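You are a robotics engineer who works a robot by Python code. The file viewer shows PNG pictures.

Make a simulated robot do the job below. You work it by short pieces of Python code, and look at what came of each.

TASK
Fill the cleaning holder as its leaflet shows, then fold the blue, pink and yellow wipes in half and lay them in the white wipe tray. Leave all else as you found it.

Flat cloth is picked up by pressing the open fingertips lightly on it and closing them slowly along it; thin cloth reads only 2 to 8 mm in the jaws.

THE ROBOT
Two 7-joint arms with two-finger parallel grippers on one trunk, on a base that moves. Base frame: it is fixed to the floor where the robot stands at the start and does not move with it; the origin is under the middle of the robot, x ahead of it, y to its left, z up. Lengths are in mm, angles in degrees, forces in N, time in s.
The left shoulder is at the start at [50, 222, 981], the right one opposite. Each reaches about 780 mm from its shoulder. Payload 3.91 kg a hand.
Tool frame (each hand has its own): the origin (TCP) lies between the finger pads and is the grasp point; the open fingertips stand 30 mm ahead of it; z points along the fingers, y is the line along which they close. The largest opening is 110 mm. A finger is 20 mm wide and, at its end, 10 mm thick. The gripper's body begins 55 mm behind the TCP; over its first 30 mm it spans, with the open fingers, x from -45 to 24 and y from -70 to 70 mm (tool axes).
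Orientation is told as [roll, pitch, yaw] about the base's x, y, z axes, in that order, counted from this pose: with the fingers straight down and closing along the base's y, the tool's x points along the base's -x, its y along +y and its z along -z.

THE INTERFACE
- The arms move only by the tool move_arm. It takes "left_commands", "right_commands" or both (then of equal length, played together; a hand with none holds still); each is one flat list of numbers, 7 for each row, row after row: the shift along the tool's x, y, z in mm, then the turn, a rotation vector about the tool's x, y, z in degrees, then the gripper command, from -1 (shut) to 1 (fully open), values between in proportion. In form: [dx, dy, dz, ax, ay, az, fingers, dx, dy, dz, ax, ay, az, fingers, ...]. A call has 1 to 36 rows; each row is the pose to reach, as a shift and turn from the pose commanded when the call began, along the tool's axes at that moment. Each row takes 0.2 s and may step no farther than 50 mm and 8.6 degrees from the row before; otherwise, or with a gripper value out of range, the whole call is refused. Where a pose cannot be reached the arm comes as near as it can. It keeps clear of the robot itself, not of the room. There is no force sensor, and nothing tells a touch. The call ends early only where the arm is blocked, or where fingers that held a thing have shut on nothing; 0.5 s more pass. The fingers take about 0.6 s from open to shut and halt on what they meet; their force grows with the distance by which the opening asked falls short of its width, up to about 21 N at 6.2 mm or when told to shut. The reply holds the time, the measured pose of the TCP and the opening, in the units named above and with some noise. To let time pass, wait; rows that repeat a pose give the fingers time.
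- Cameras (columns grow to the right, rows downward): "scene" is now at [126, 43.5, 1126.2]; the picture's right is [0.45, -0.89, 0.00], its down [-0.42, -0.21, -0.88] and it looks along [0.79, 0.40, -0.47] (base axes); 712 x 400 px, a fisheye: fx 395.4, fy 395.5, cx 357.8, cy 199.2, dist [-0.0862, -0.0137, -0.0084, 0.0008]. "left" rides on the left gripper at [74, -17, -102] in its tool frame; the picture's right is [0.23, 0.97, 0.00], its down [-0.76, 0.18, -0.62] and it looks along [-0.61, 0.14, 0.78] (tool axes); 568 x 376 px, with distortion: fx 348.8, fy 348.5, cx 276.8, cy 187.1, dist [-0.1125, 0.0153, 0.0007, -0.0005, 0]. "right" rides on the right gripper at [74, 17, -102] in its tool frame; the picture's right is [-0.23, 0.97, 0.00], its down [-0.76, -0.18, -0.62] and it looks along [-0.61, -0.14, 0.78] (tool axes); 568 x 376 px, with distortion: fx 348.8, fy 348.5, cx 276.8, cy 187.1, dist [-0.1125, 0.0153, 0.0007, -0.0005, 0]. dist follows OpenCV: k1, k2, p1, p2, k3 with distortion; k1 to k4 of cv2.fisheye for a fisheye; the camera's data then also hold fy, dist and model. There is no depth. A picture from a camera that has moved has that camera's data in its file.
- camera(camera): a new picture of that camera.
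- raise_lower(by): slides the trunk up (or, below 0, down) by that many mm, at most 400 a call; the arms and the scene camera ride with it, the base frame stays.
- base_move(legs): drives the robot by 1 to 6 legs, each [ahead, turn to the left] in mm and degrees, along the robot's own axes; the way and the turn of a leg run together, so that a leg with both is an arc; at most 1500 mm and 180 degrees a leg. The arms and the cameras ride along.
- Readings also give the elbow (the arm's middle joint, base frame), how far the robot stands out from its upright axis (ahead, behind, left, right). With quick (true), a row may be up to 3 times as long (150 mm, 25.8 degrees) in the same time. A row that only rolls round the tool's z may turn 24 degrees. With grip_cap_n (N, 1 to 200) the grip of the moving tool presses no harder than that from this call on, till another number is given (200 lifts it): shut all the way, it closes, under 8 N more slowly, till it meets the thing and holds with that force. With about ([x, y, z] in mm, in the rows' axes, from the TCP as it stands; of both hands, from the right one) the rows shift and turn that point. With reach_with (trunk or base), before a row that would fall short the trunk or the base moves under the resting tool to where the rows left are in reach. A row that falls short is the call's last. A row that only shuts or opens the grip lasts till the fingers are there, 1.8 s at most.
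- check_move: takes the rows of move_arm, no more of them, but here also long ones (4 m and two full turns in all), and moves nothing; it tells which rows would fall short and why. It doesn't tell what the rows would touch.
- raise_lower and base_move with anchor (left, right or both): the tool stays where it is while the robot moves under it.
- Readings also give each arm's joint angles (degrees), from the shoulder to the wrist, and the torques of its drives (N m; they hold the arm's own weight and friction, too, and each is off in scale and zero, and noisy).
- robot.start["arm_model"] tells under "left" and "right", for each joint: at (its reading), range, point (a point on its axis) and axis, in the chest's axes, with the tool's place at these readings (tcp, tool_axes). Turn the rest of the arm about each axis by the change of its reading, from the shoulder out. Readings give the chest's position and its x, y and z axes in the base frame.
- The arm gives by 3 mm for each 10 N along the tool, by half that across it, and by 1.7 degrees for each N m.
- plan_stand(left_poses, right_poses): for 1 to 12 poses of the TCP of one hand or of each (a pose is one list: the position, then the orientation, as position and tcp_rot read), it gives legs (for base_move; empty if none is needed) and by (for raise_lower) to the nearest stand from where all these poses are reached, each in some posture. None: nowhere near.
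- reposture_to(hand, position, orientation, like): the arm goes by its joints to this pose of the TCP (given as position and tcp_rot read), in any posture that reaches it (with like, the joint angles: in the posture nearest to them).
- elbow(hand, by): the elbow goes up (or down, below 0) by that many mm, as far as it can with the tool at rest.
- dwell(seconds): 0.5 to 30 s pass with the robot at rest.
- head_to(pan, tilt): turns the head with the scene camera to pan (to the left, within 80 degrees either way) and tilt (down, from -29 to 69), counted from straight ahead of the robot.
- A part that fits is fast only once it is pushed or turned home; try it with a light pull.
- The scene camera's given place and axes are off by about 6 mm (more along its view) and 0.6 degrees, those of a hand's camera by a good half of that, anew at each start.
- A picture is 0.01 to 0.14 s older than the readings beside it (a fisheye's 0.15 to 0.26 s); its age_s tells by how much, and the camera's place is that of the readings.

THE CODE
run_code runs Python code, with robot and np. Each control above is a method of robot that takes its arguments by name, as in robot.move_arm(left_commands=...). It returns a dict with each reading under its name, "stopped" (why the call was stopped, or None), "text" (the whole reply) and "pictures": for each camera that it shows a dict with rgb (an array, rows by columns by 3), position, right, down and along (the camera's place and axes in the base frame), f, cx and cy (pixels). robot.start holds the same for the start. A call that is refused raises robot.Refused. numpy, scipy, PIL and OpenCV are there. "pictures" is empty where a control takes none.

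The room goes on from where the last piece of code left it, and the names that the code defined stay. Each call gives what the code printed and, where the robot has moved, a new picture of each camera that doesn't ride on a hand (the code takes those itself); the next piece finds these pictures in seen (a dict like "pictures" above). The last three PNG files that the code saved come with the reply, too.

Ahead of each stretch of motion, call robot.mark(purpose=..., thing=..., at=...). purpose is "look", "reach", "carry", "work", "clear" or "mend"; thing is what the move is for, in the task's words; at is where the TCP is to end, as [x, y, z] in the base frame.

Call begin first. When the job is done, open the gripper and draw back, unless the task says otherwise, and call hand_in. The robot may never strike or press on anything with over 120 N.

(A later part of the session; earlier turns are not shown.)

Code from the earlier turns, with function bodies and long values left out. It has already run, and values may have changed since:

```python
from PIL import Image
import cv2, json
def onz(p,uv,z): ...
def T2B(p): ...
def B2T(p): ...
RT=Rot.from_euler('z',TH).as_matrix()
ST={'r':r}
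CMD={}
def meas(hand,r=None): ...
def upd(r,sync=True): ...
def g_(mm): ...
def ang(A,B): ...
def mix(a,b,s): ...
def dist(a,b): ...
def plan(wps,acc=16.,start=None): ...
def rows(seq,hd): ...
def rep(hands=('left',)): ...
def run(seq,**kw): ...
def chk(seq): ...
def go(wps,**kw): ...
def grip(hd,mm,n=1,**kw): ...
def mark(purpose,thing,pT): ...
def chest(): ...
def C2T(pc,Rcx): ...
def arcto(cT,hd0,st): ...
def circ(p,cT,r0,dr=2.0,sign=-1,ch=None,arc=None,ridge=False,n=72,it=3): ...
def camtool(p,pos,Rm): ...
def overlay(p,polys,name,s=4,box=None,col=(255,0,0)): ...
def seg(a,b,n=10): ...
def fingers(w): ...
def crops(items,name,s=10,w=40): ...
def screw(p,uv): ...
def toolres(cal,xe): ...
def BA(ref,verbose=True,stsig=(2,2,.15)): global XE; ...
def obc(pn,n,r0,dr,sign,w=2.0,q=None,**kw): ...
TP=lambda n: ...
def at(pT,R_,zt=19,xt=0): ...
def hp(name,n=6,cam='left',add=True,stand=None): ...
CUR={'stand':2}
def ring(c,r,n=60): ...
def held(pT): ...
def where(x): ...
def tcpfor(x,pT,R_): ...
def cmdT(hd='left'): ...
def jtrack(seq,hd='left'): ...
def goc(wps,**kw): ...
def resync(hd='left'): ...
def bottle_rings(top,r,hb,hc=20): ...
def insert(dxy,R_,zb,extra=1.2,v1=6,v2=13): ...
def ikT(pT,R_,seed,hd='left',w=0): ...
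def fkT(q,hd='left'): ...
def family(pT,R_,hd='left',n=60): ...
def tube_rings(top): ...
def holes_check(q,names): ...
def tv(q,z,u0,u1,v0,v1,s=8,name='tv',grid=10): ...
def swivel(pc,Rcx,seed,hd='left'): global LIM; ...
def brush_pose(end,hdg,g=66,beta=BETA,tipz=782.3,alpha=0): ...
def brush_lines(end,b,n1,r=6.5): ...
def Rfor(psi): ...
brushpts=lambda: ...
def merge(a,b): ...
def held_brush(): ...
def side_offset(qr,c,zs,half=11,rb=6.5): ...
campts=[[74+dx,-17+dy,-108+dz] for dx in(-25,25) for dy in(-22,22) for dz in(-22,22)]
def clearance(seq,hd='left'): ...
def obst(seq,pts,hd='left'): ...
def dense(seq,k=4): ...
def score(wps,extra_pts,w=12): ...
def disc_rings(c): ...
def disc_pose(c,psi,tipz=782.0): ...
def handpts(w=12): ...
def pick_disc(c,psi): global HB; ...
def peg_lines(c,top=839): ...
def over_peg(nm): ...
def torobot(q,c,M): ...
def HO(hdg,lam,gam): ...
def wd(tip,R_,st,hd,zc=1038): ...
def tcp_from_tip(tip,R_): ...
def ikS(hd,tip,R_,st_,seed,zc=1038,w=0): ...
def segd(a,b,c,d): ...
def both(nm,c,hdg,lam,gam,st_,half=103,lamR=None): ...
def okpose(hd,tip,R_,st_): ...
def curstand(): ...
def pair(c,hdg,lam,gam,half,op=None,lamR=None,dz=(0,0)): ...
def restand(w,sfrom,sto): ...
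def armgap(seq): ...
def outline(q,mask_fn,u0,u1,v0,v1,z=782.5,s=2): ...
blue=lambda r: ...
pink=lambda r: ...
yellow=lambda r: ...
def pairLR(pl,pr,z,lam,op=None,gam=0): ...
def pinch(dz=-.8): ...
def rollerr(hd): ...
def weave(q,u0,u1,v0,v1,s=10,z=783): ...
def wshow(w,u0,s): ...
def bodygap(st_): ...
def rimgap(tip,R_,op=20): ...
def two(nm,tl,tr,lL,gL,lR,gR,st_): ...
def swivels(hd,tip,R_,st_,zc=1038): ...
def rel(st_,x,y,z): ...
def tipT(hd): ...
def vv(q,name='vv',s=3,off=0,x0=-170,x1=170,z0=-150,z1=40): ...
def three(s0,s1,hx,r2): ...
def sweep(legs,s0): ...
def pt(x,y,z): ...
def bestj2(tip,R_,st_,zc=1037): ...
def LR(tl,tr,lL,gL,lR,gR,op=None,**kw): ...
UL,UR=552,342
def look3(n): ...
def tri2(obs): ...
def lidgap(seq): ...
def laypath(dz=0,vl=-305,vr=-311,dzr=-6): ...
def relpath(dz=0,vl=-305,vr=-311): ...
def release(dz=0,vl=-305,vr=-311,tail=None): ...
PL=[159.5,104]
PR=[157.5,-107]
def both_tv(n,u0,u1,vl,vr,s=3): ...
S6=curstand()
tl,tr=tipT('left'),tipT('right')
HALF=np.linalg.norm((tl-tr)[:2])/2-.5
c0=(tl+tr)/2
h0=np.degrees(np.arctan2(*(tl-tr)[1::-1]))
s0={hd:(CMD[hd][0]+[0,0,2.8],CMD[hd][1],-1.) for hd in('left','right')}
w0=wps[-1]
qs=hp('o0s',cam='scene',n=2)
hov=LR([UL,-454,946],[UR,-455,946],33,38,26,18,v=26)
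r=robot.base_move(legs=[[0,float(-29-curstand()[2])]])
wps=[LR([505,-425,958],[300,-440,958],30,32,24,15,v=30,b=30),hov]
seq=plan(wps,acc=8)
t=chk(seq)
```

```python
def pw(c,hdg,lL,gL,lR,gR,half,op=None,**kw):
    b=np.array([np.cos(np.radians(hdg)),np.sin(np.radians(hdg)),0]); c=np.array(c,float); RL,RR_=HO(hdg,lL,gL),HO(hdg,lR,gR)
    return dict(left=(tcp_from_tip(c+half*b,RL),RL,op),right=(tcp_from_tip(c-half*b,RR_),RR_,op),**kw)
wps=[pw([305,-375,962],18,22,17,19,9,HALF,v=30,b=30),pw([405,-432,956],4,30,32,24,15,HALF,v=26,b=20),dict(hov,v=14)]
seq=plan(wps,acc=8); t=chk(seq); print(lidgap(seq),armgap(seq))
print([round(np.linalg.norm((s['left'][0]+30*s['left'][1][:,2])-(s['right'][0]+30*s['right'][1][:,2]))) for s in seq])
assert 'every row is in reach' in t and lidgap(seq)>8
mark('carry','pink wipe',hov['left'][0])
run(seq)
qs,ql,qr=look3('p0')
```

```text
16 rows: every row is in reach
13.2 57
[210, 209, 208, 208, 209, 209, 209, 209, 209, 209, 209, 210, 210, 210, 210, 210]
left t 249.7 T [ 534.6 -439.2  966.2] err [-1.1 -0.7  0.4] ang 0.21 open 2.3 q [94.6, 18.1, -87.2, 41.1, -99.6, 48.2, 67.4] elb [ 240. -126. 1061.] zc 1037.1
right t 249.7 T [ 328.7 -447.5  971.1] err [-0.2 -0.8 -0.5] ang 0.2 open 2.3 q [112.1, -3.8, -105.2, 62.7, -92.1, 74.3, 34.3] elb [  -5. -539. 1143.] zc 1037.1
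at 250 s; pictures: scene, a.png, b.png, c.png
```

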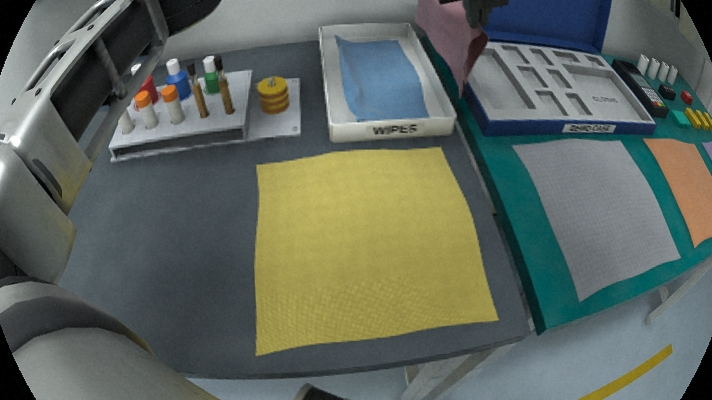

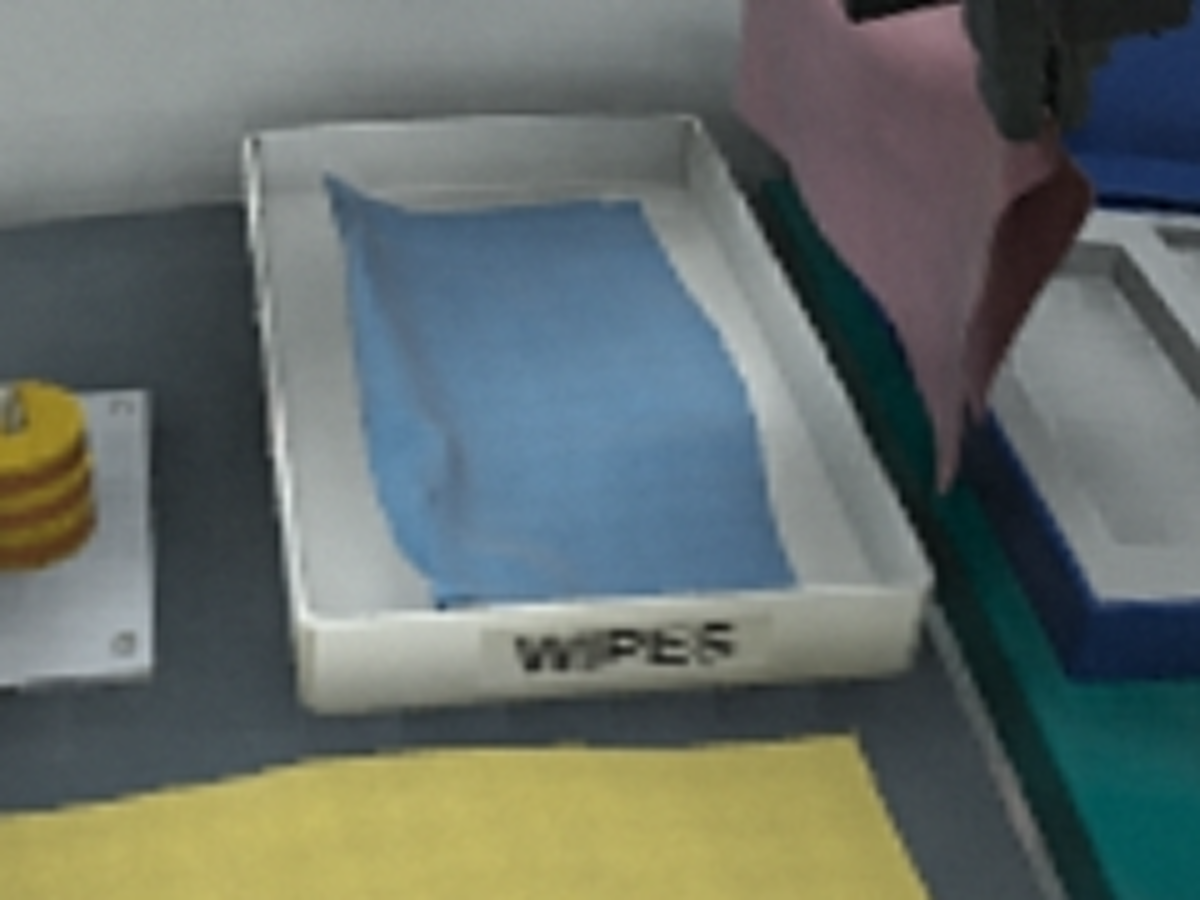

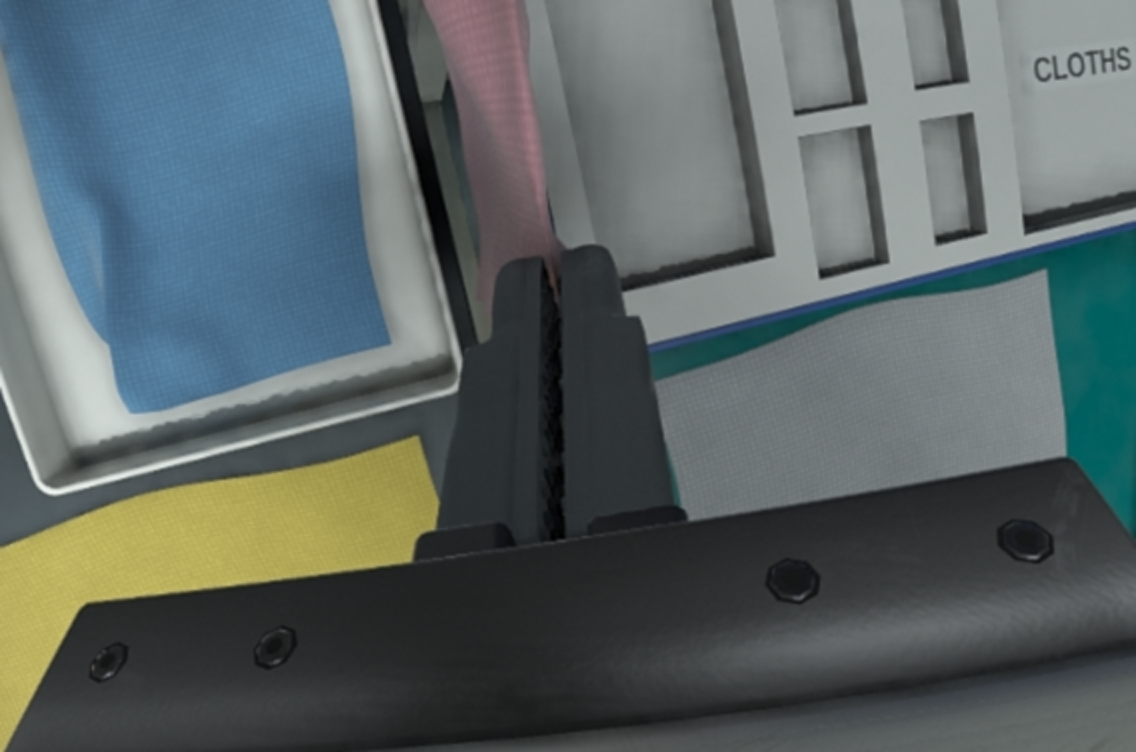

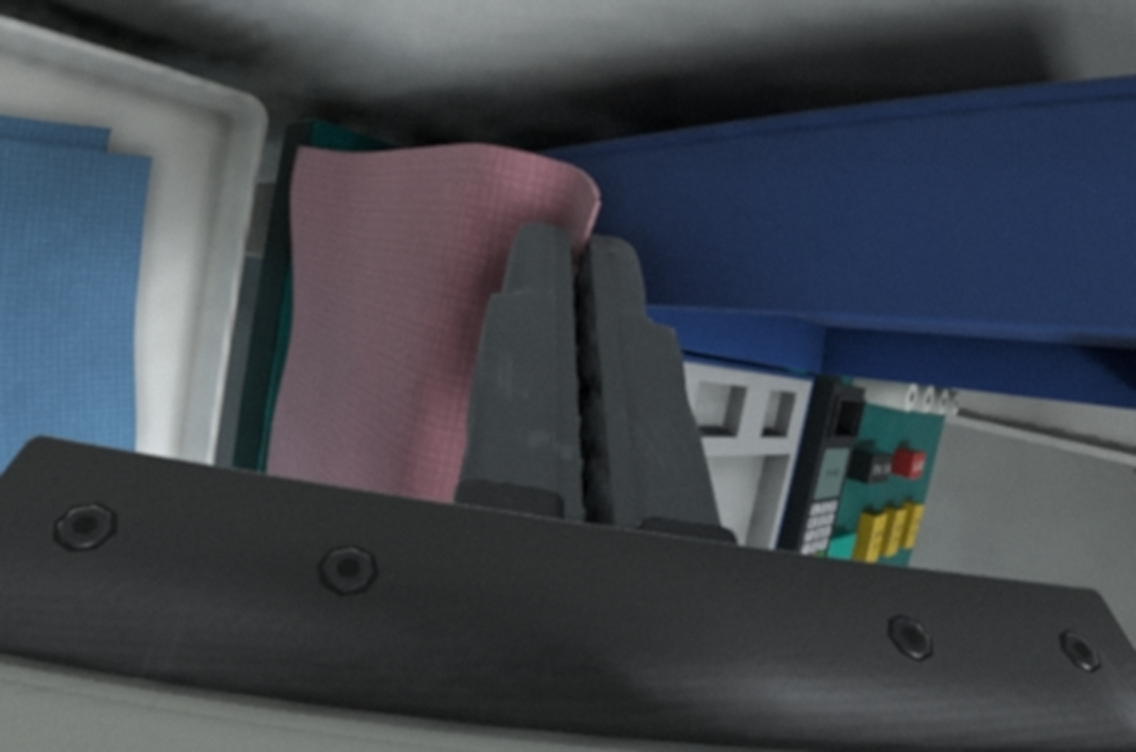

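```python
print('far',B2T(onz(ql,np.array([[298/2,147/2]]),825)).round(),'near',B2T(onz(qs,np.array([[270+943/5-.4,493/5-.4]]),825)).round())
def laypath2(z,vl=-303,vr=-306,du=0):
    a,b=UL+du,UR+du
    return [LR([a,-453,912],[b,-454,912],33,38,26,18,v=14,b=10),
     LR([a,-418,899],[b,-420,899],32,34,26,16,v=14,b=12),
     LR([a,-380,876],[b,-383,876],31,28,26,14,v=14,b=12),
     LR([a,-354,848],[b,-357,848],30,23,26,12,v=14,b=12),
     LR([a,-331,z+17],[b,-334,z+17],30,19,26,9,v=13,b=12),
     LR([a,vl,z],[b,vr,z],30,14,26,7,v=11)]
lay=laypath2(803)
seq=plan(lay,acc=9); t=chk(seq); print(lidgap(seq),rimgap([UL,-303,803],HO(0,30,14),16)); assert 'every row is in reach' in t
mark('work','pink wipe',lay[-1]['left'][0])
run(seq)
qs,ql,qr=look3('q0')
tv(ql,790,470,610,-450,-250,6,'c',10); tv(qr,790,290,450,-450,-250,6,'b',10);
```

```text
far [ 579. -445.  825.] near [ 329. -446.  825.]
17 rows: every row is in reach
13.4 ([162, 32, 9, 101], 66, 794)
left t 254.4 T [ 536.5 -296.9  828.1] err [-0.5 -0.2 -0.1] ang 0.19 open 2.3 q [87.7, 34.2, -96.4, 57.2, -106.4, 55.0, 63.1] elb [ 251.  -44. 1024.] zc 1036.7
right t 254.4 T [ 329.1 -302.3  829.8] err [0.2 0.4 0. ] ang 0.36 open 2.3 q [97.5, -20.6, -110.1, 56.6, -97.0, 62.9, 51.9] elb [  31. -463. 1066.] zc 1036.7
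at 254 s; pictures: scene, a.png, c.png, b.png
```

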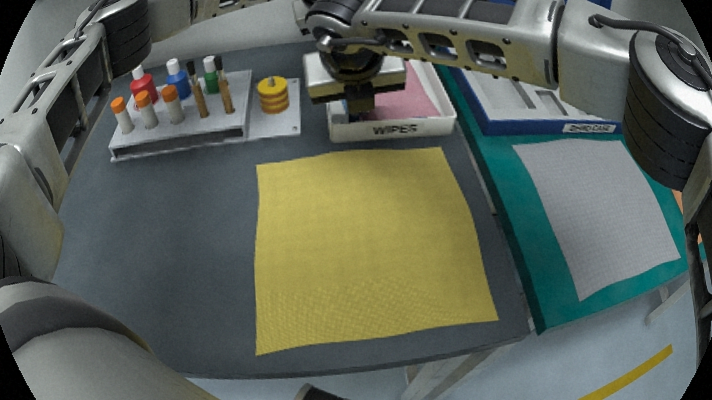

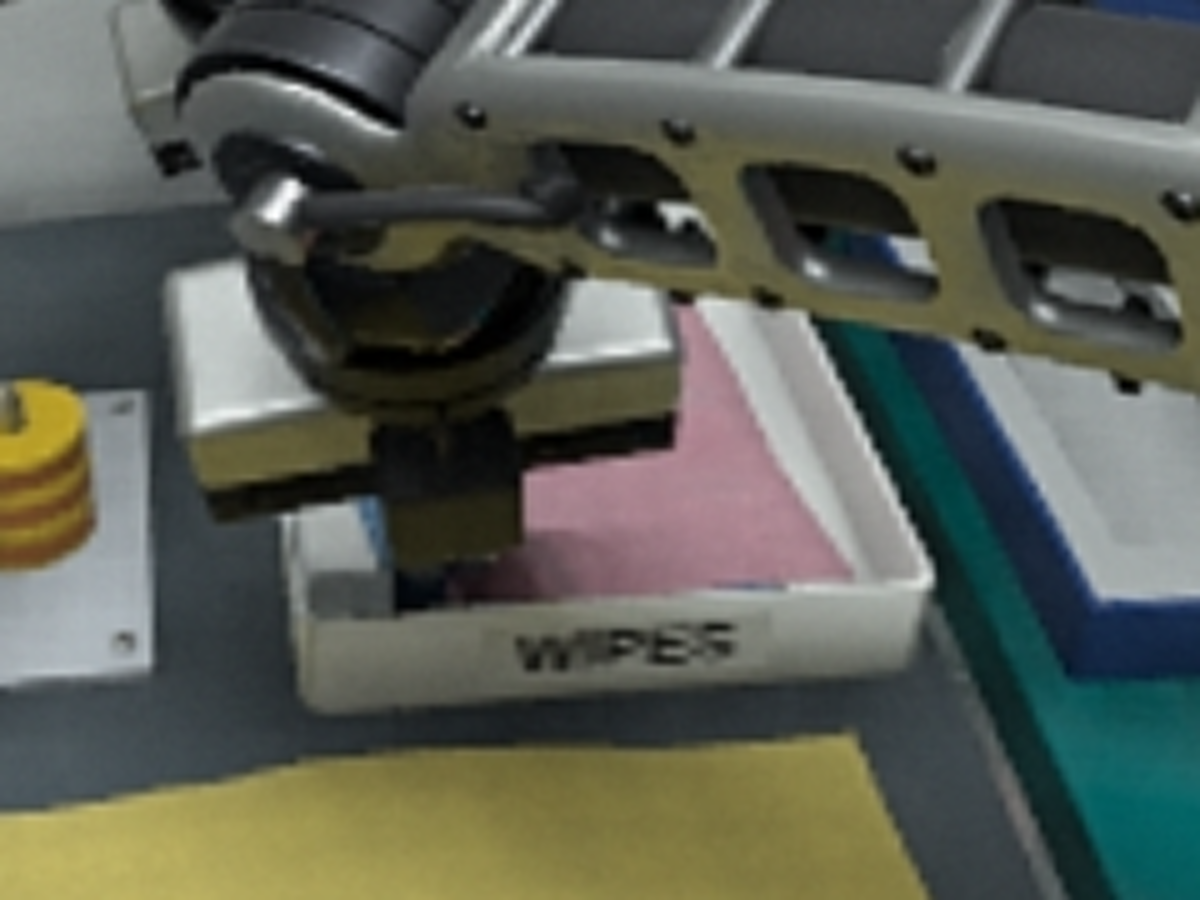

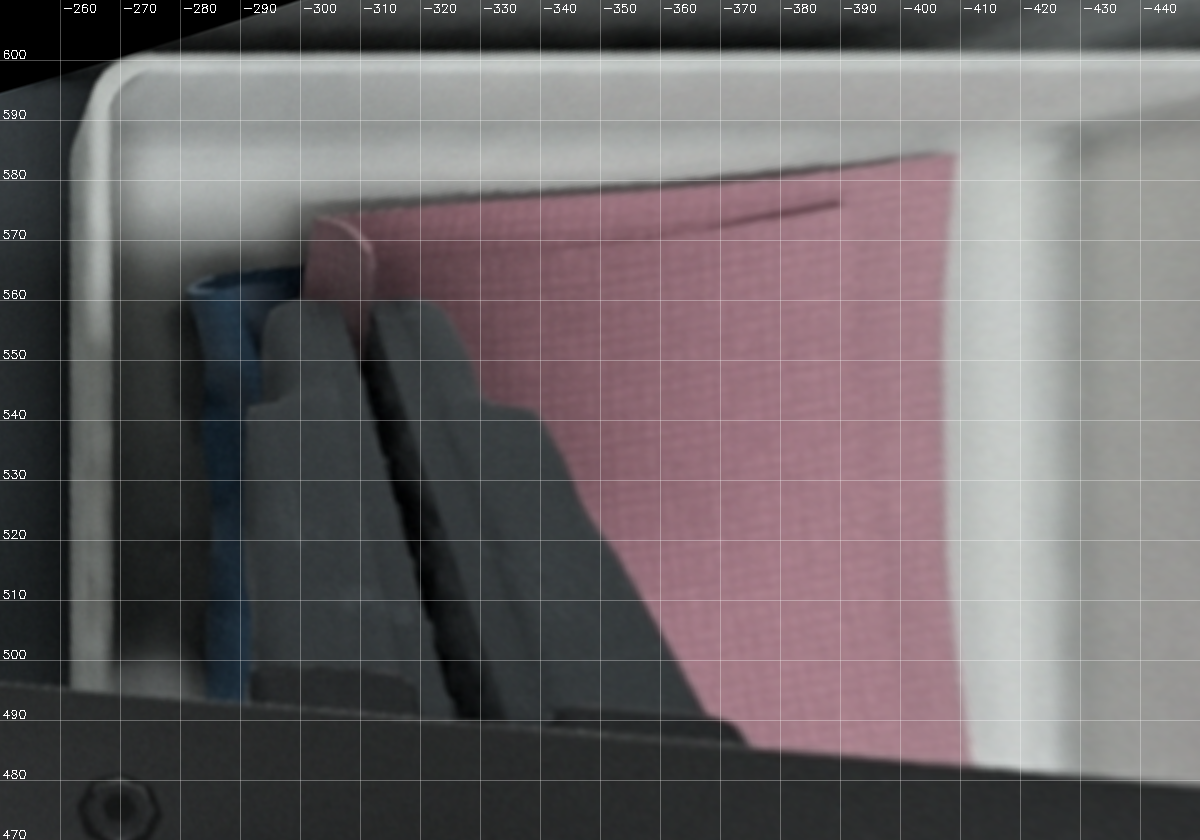

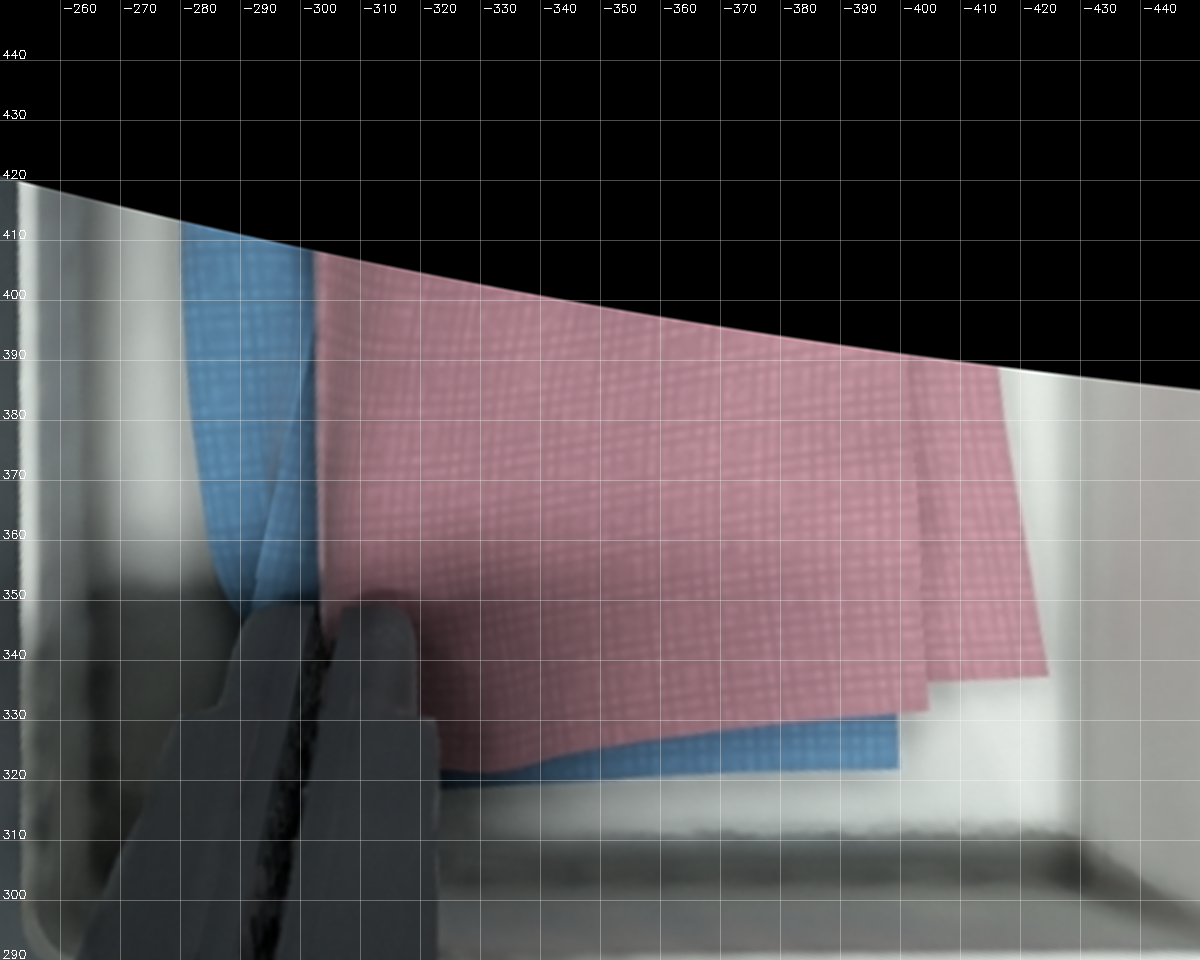

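```python
def release2(z,vl,vr,tail,du=0):
    a,b=UL+du,UR+du
    w0=LR([a,vl+2,z+1],[b,vr+2,z+1],30,13,26,6,op=14)
    s0={hd:(T2B(w0[hd][0]),RT@w0[hd][1],g_(14)) for hd in('left','right')}
    return [s0,s0]+plan([LR([a,vl+7,z+13],[b,vr+5,z+13],30,11,26,4,op=14,v=7,b=5),LR([a-8,vl+8,z+38],[b-6,vr+3,z+38],29,10,26,2,op=16,v=14,b=12)]+tail,acc=10,start=s0)
YL=[260.5,-293]; YR=[49,-293]
tail=[LR([UL-70,-300,895],[UR-72,-305,895],24,6,22,0,op=30,v=32,b=40),dict(pairLR(YL,YR,868,10,38),v=36)]
seq=release2(803,-303,-306,tail); t=chk(seq); print(armgap(seq))
for hd in('left','right'): print(jtrack(seq,hd)[-1])
seq2=seq+plan([dict(pairLR(YL,YR,781,10,38),v=30)],start=seq[-1]); chk(seq2)
for hd in('left','right'): print(jtrack(seq2,hd)[-1]); obst(seq,handpts(38)+campts,hd)
print(min(min(rimgap(B2T(s[hd][0]+30*s[hd][1][:,2]),RT.T@s[hd][1],(s[hd][2]+1)*55)[0]) for s in seq2 for hd in('left','right')))
```

```text
18 rows: every row is in reach
62
(array([101.71,  41.31, -94.81, 110.66, -90.65,  91.11,  98.23]), np.float64(2.7392167740124398e-08))
(array([114.38,   3.65, -95.55, 123.04, -81.49,  73.52,  89.07]), np.float64(4.154812247063748e-08))
23 rows: every row is in reach
(array([  92.78,   40.87, -100.94,  110.93, -101.25,   82.48,  100.76]), np.float64(1.4419239949810166e-07))
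nearest (66.8, 0, (390.5, -185.5)) zmin 799
(array([ 106.53,   -1.02, -108.38,  123.33,  -96.6 ,   66.24,   95.83]), np.float64(1.9137524026237664e-07))
nearest (70.2, 2, (390.5, -185.5)) zmin 803
9
at 254 s; pictures: scene
```

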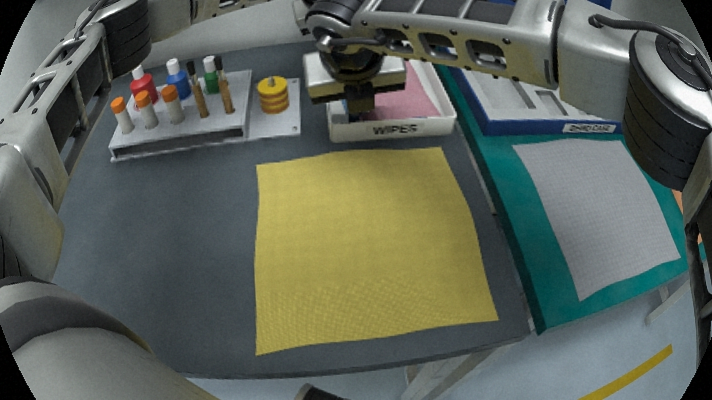

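```python
seq=release2(803,-303,-306,[LR([UL-60,-300,890],[UR-62,-305,890],25,6,23,0,op=30,v=30)])
mark('clear','pink wipe',B2T(seq[-1]['left'][0]))
run(seq)
ql=hp('r0l',cam='left',n=3); qr=hp('r0r',cam='right',n=3)
tv(ql,792,440,610,-450,-250,5,'c',20); tv(qr,792,290,410,-440,-260,6,'b',20)
w=dict(pairLR(YL,YR,868,10,38),v=38); seq=plan([w]); t=chk(seq); assert 'every row is in reach' in t
mark('reach','yellow wipe',w['left'][0])
run(seq)
qs=hp('r1s',cam='scene',n=4); ql=hp('r1l',cam='left',n=3); qr=hp('r1r',cam='right',n=3)
for nm,q,uu_ in(('L',ql,(252,260,268)),('R',qr,(42,49,56))):
    raw=tv(q,782.5,0,300,-440,-140,4,None,0).astype(int); m=yellow(raw); us=np.arange(300,0,-.25); vs=np.arange(-140,-440,-.25)
    m=cv2.morphologyEx(m.astype(np.uint8),cv2.MORPH_OPEN,np.ones((5,5),np.uint8))>0
    for u in uu_:
        i=np.argmin(abs(us-u)); x=vs[m[i]]; print(nm,u,x.min(),x.max(),(x.min()+x.max())/2)
a=tv(ql,782.5,180,320,-440,-140,3,'t1',20); b=tv(qr,782.5,-10,130,-440,-140,3,'t2',20)
im=np.vstack([np.array(Image.open('t1.png')),np.array(Image.open('t2.png'))]); import os; os.remove('t1.png'); os.remove('t2.png'); Image.fromarray(im).save('a.png')
```

```text
left t 257.0 T [ 479.6 -297.1  917.1] err [0.2 0.1 0.1] ang 0.05 open 30.4 q [100.6, 35.9, -98.1, 69.3, -101.4, 75.0, 66.1] elb [ 248.  -33. 1079.] zc 1035.4
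right t 257.0 T [ 268.3 -305.6  917.5] err [ 0.  -0.6 -0.1] ang 0.32 open 30.4 q [108.2, -7.3, -99.9, 78.2, -89.4, 69.0, 58.1] elb [   6. -523. 1124.] zc 1035.4
8 rows: every row is in reach
left t 259.1 T [ 255.2 -292.7  897.3] err [-0.1  0.3 -0.2] ang 0.29 open 37.3 q [102.8, 41.4, -96.2, 111.0, -90.5, 90.0, 98.6] elb [ 244.   -4. 1088.] zc 1037.5
right t 259.1 T [  43.9 -293.2  897.7] err [ 0.1 -0.2  0.2] ang 0.14 open 36.3 q [114.4, 3.7, -95.7, 123.2, -81.7, 73.3, 89.2] elb [ -27. -569. 1159.] zc 1037.5
L 252 -411.5 -164.0 -287.75
L 260 -411.25 -163.0 -287.125
L 268 -410.75 -161.5 -286.125
R 42 -410.5 -163.25 -286.875
R 49 -410.0 -163.5 -286.75
R 56 -409.75 -163.75 -286.75
at 259 s; pictures: scene, c.png, b.png, a.png
```

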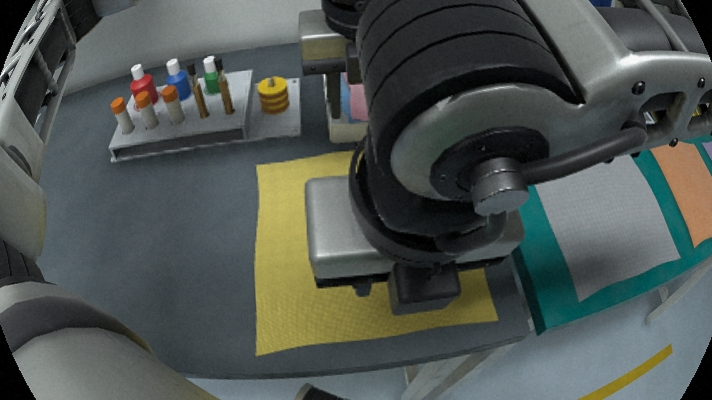

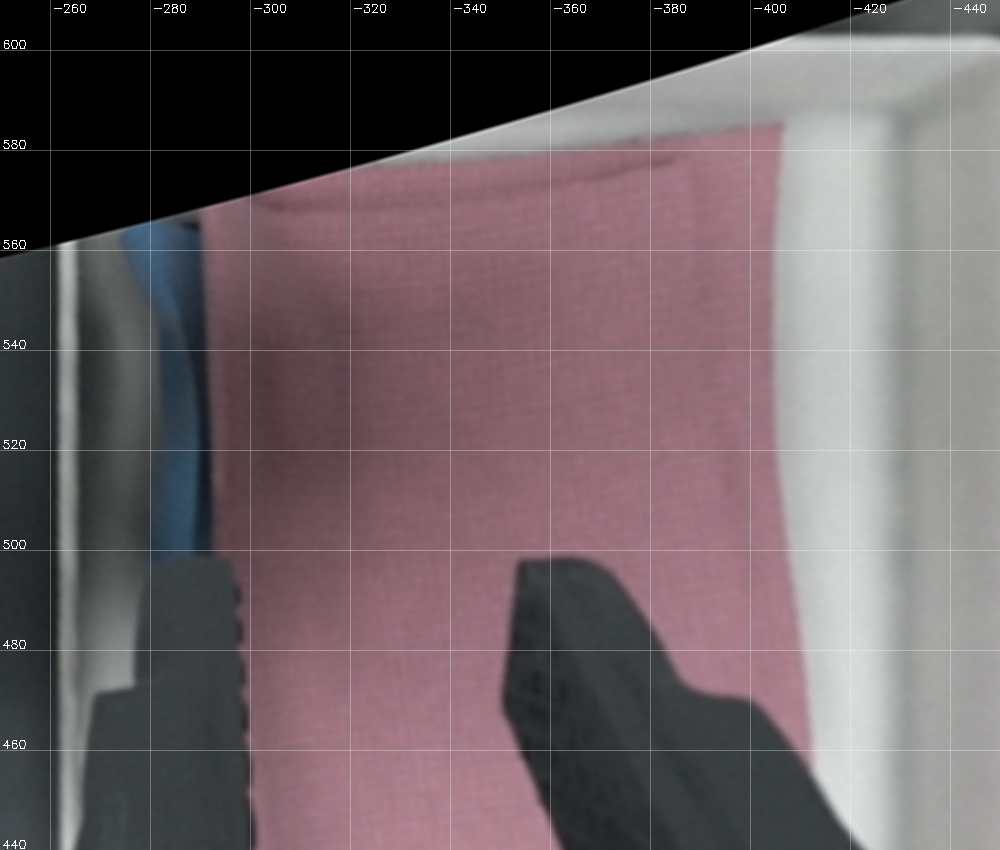

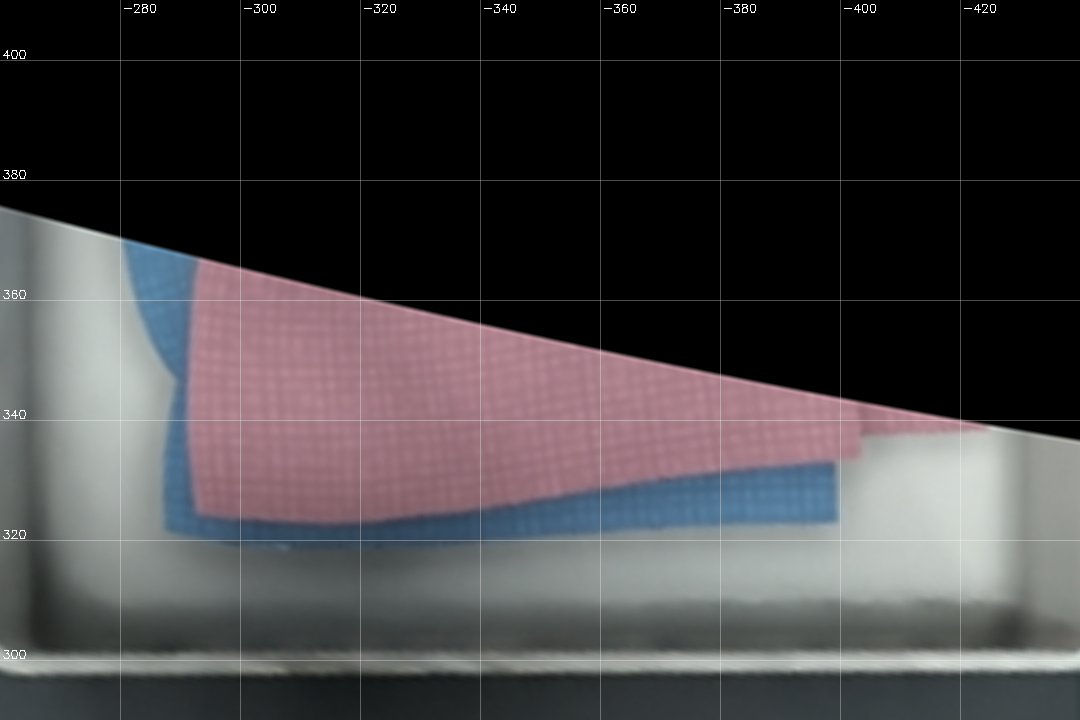

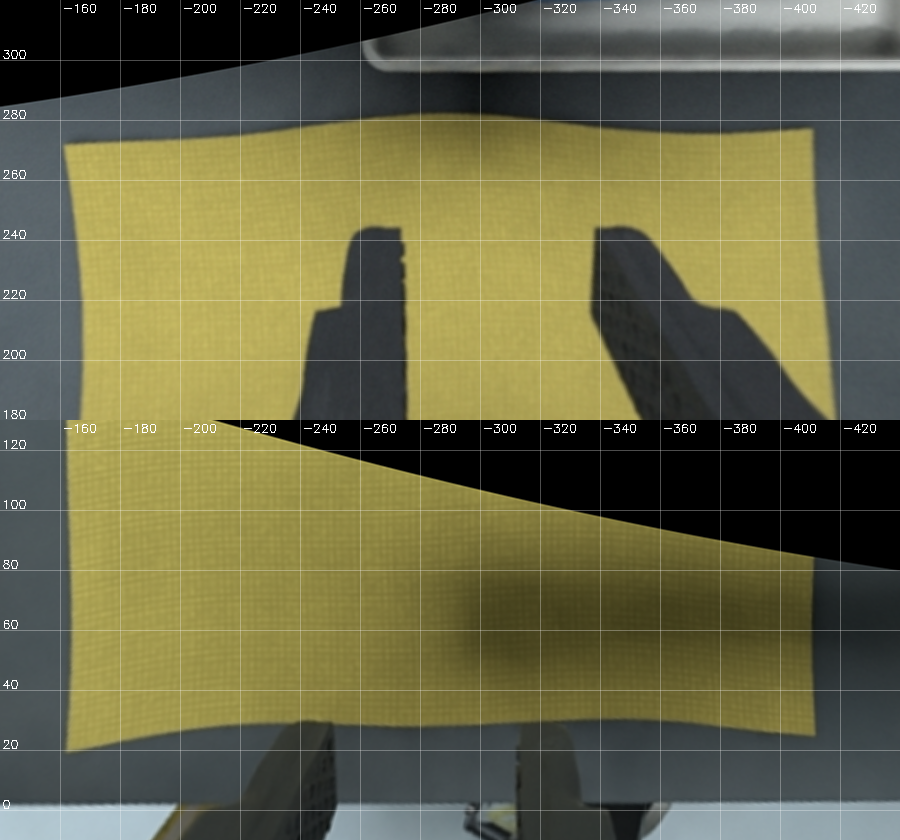

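```python
YL=[260.5,-292]; YR=[49,-291.7]
wps=[dict(pairLR(YL,YR,795,10,38),v=30,b=6),dict(pairLR(YL,YR,780.9,10,38),v=7)]
seq=plan(wps); t=chk(seq); assert 'every row is in reach' in t
mark('reach','yellow wipe',wps[-1]['left'][0])
run(seq); print(rollerr('left'),rollerr('right'))
e=[meas(hd)[0][2]-CMD[hd][0][2] for hd in('left','right')]; assert min(e)>1.2 and max(e)<4, e
run([{hd:(CMD[hd][0],CMD[hd][1],g_(o)) for hd in('left','right')} for o in(34,30,26,22,18,14,8,0,0)])
ql=hp('t1l',cam='left',n=3); qr=hp('t1r',cam='right',n=3)
a=tv(ql,782.5,180,320,-440,-140,4,'t1',20); b=tv(qr,782.5,-10,130,-440,-140,4,'t2',20)
im=np.vstack([np.array(Image.open('t1.png')),np.array(Image.open('t2.png'))]); os.remove('t1.png'); os.remove('t2.png'); Image.fromarray(im).save('a.png')
```

```text
6 rows: every row is in reach
left t 260.7 T [ 255.4 -292.7  812.5] err [ 0.1 -0.7  2.1] ang 0.51 open 37.3 q [95.1, 40.7, -103.4, 111.3, -100.4, 80.8, 101.3] elb [ 248.  -10. 1053.] zc 1036.6
right t 260.7 T [  43.9 -291.4  812.8] err [0.1 0.3 2.4] ang 0.14 open 36.3 q [107.3, -1.3, -108.3, 123.2, -95.9, 65.8, 95.9] elb [  -3. -554. 1119.] zc 1036.6
0.2950713973076332 -0.09845031646029635
left t 264.3 T [ 254.9 -292.   812.5] err [-0.4 -0.1  2.1] ang 0.28 open 2.3 q [95.1, 40.7, -103.4, 111.2, -100.1, 81.0, 101.3] elb [ 248.  -10. 1053.] zc 1036.3
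right t 264.3 T [  43.9 -291.2  812.8] err [0.1 0.5 2.4] ang 0.3 open 2.3 q [107.1, -1.1, -108.2, 123.2, -95.8, 65.7, 95.6] elb [  -3. -555. 1118.] zc 1036.3
at 264 s; pictures: scene, a.png
```

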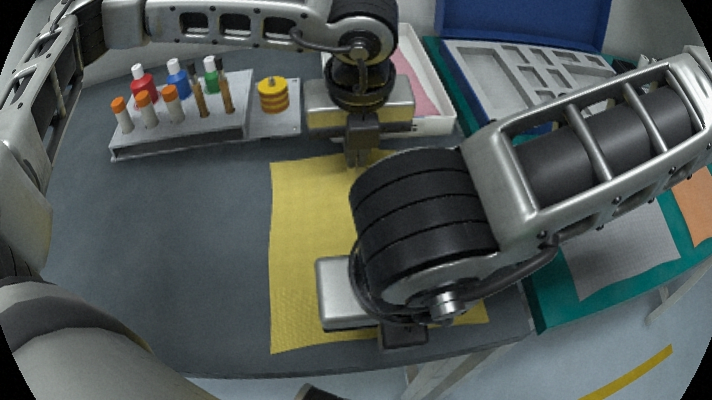

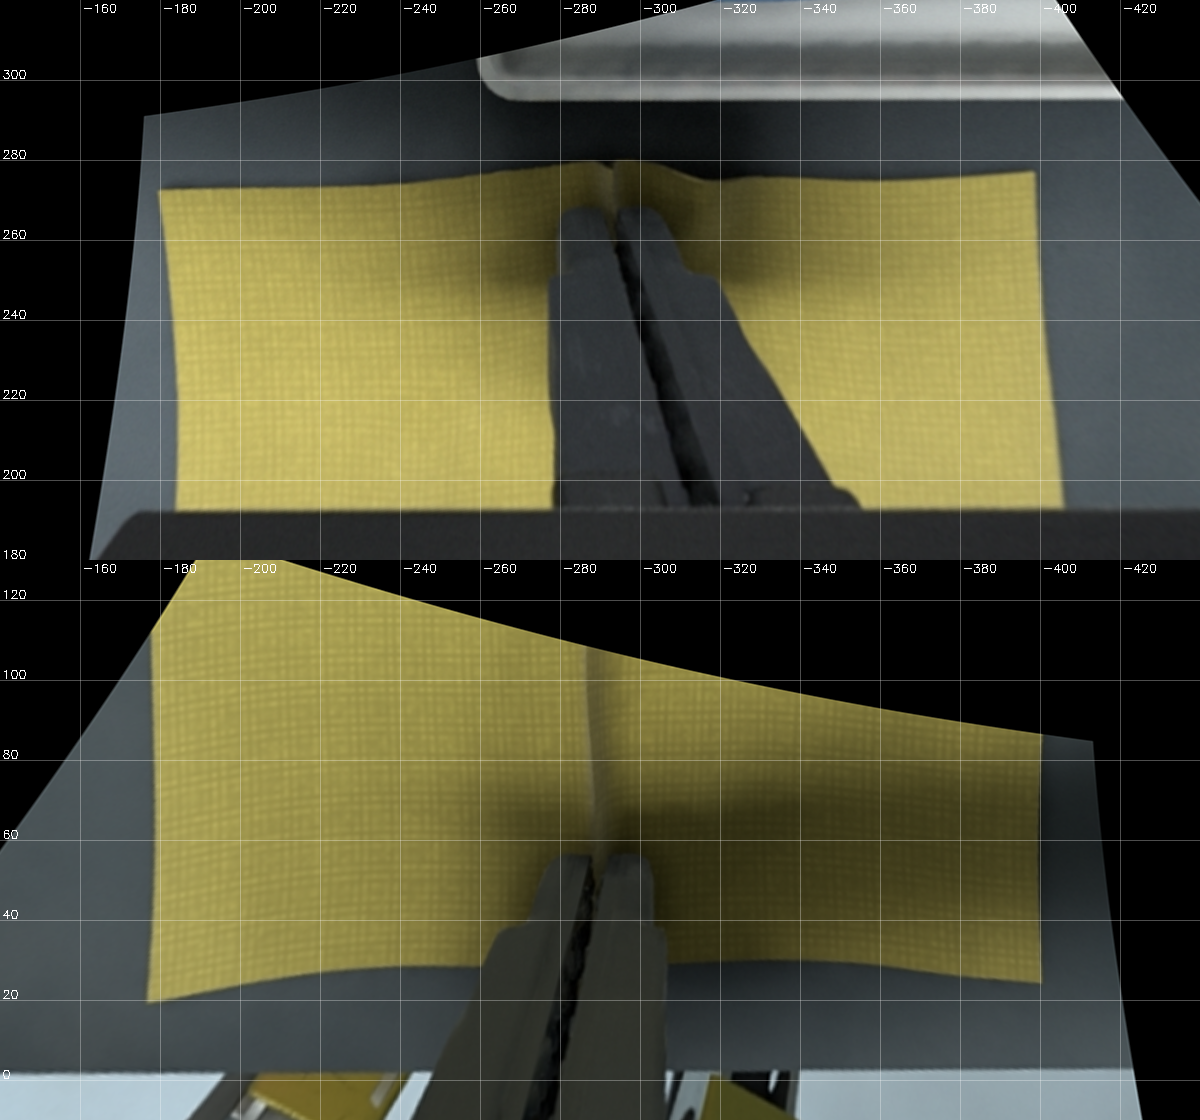

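```python
tl,tr=tipT('left'),tipT('right'); HALF=np.linalg.norm((tl-tr)[:2])/2-.5; c0=(tl+tr)/2
s0={hd:(CMD[hd][0]+[0,0,2.6],CMD[hd][1],-1.) for hd in('left','right')}
DU=-1
hov=LR([UL+DU,-454,944],[UR+DU,-455,944],33,38,26,18,v=14)
wps=[pw([*c0[:2],815],0,10,0,10,0,HALF,v=16,b=15),pw([c0[0],c0[1]-4,895],0,12,2,11,1,HALF,v=24,b=25),pw([190,-330,948],0,16,9,15,5,HALF,v=26,b=35),
     pw([400,-434,952],0,30,32,24,15,HALF,v=28,b=20),hov]
seq=[s0]+plan(wps,acc=9,start=s0); t=chk(seq); print(lidgap(seq),armgap(seq)); clearance(seq,'left')
print([(B2T(s['left'][0]+30*s['left'][1][:,2])).round().astype(int).tolist() for s in seq[3:14]])
for hd in('left','right'): print(np.array([q for q,e in jtrack(seq,hd)]).round()[::5])
assert 'every row is in reach' in t and lidgap(seq)>8
mark('carry','yellow wipe',hov['left'][0])
run(seq)
qs,ql,qr=look3('u0')
```

```text
23 rows: every row is in reach
13.2 58
gaps {'wrist': 139, 'flange': 109, 'cam': 47, 'bodyA': 103, 'bodyB': 103}
[[260, -292, 824], [260, -293, 841], [260, -294, 865], [261, -297, 886], [268, -303, 905], [278, -314, 923], [294, -326, 938], [314, -339, 947], [337, -351, 948], [363, -364, 949], [388, -376, 949]]
[[  95.   41. -103.  111. -100.   81.  101.]
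 [ 104.   42.  -98.  112.  -91.   88.   99.]
 [ 109.   39.  -92.  101.  -91.   86.   93.]
 [ 102.   32.  -92.   76. -101.   68.   83.]
 [  96.   21.  -88.   49. -101.   52.   71.]]
[[ 107.   -1. -108.  123.  -96.   66.   96.]
 [ 115.    3.  -97.  123.  -82.   73.   90.]
 [ 122.    9.  -92.  114.  -77.   82.   74.]
 [ 117.    6.  -99.   92.  -87.   81.   53.]
 [ 113.   -1. -103.   68.  -93.   76.   38.]]
left t 269.5 T [ 533.9 -438.7  964. ] err [-0.8 -0.2  0.2] ang 0.2 open 2.3 q [93.7, 18.4, -85.2, 41.8, -101.7, 48.7, 67.5] elb [ 240. -125. 1057.] zc 1037.0
right t 269.5 T [ 328.1 -447.1  969.2] err [ 0.3 -0.4 -0.4] ang 0.32 open 2.3 q [110.7, -3.4, -103.2, 63.1, -94.6, 75.6, 34.8] elb [  -4. -541. 1137.] zc 1037.0
at 270 s; pictures: scene, a.png, b.png, c.png
```

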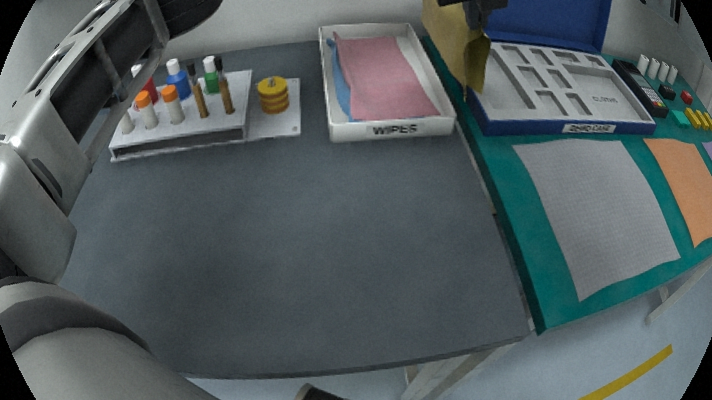

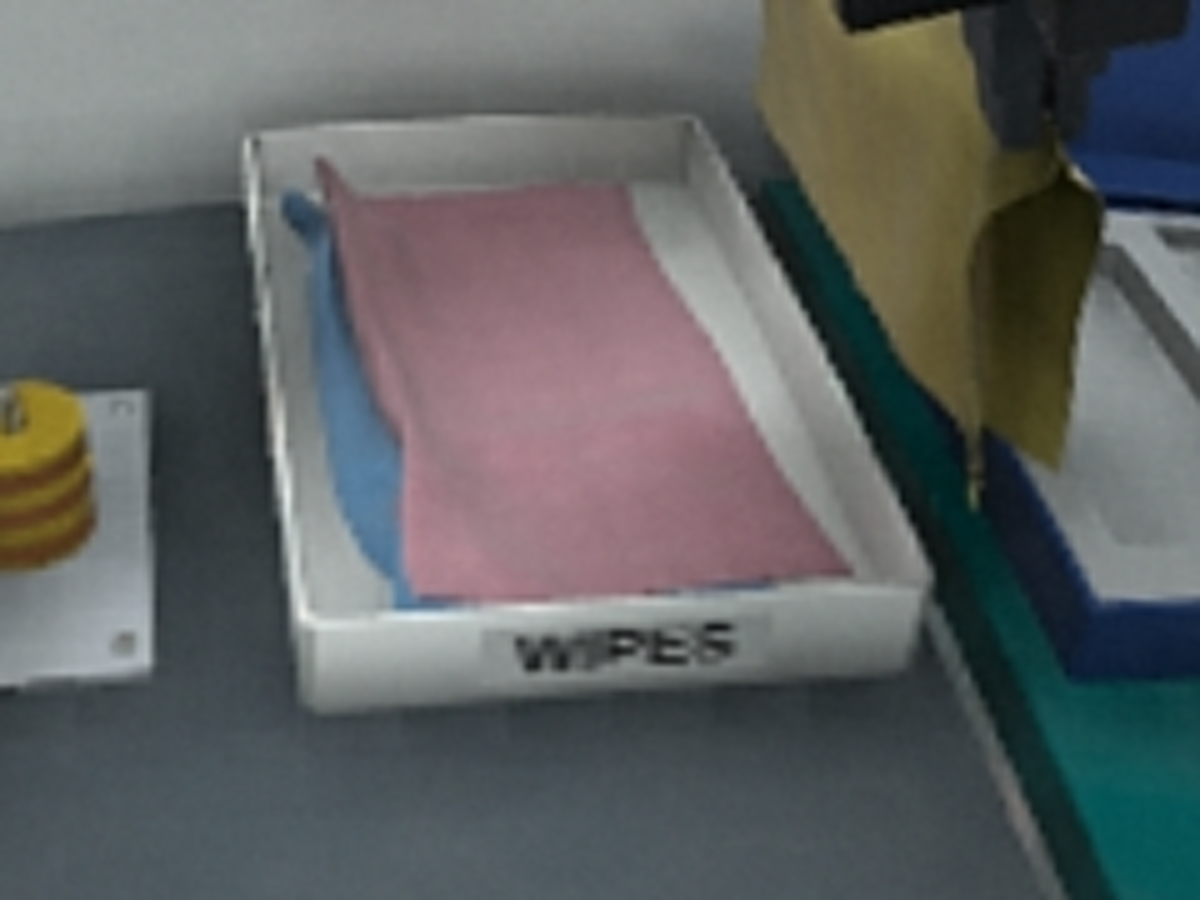

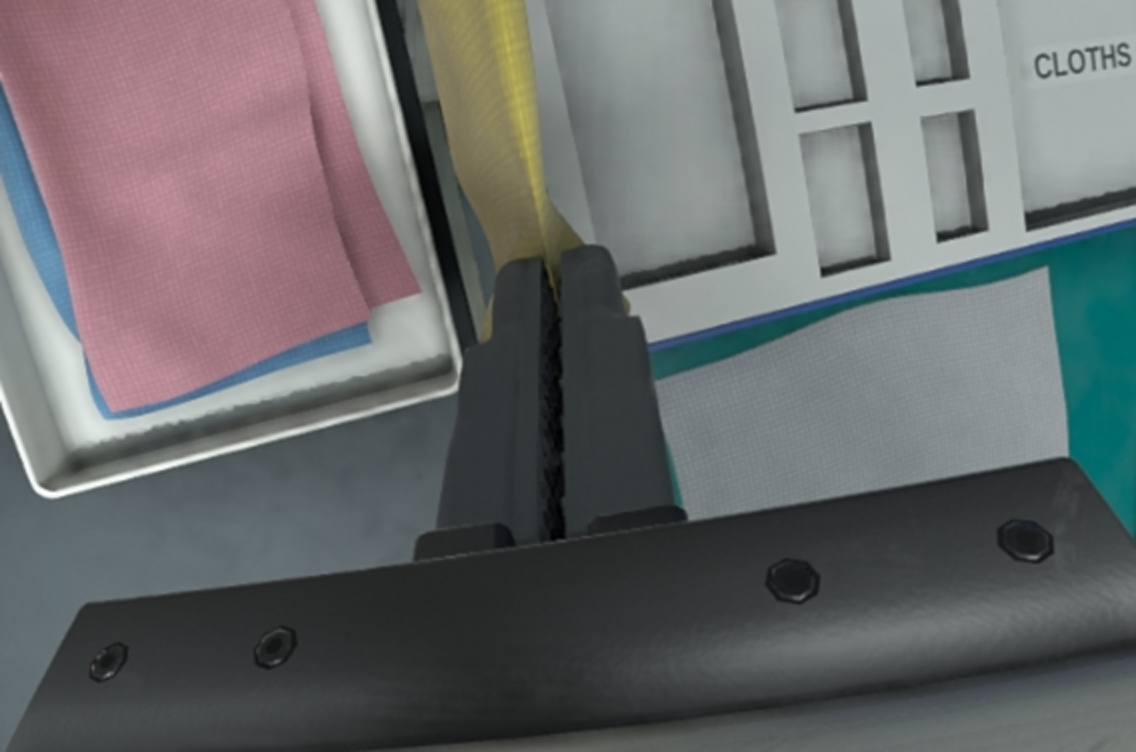

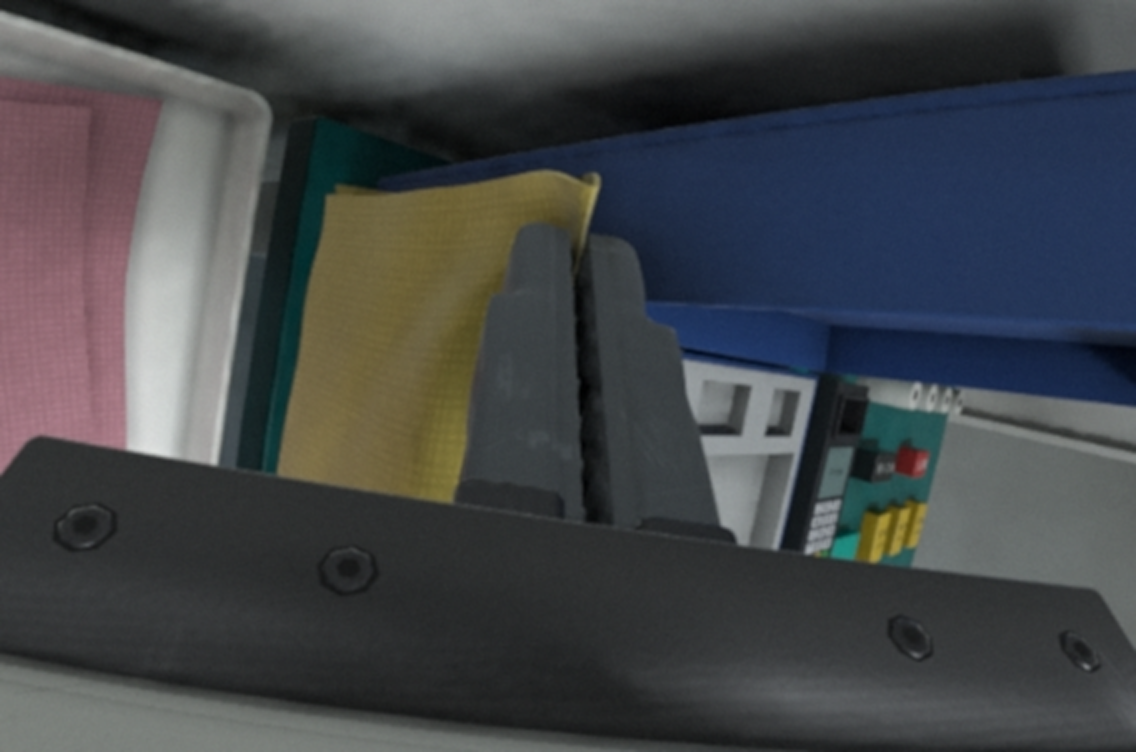

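```python
print('far',B2T(onz(ql,np.array([[327/2,195/2]]),832)).round(),'near',B2T(onz(qs,np.array([[270+975/5-.4,508/5-.4]]),830)).round())
DU=3; a,b=UL+DU,UR+DU
lay=[LR([a,-453,908],[b,-454,908],33,38,26,18,v=14,b=10),
     LR([a,-418,897],[b,-420,897],32,34,26,16,v=14,b=12),
     LR([a,-381,878],[b,-383,878],31,28,26,14,v=14,b=12),
     LR([a,-353,853],[b,-355,853],30,23,26,12,v=14,b=12),
     LR([a,-330,827],[b,-331,827],30,19,26,9,v=13,b=12),
     LR([a,-310,807],[b,-310,807],30,14,26,7,v=11)]
seq=plan(lay,acc=9); t=chk(seq); print(lidgap(seq)); clearance(seq,'left'); assert 'every row is in reach' in t and lidgap(seq)>8
mark('work','yellow wipe',lay[-1]['left'][0])
run(seq)
qs,ql,qr=look3('v0')
tv(ql,794,470,610,-450,-250,6,'c',10); tv(qr,794,290,450,-450,-250,6,'b',10);
```

```text
far [ 564. -452.  832.] near [ 315. -450.  830.]
17 rows: every row is in reach
13.4
gaps {'wrist': 125, 'flange': 98, 'cam': 34, 'bodyA': 94, 'bodyB': 94}
left t 273.3 T [ 540.  -303.6  832.1] err [ 0.   0.1 -0.1] ang 0.31 open 2.3 q [88.0, 32.7, -96.3, 55.0, -105.8, 54.7, 62.4] elb [ 251.  -52. 1025.] zc 1036.7
right t 273.3 T [ 332.1 -307.1  833.7] err [ 0.3 -0.4 -0.1] ang 0.35 open 2.3 q [95.6, -19.6, -106.5, 55.9, -100.3, 65.2, 50.7] elb [  31. -468. 1058.] zc 1036.7
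at 273 s; pictures: scene, a.png, c.png, b.png
```

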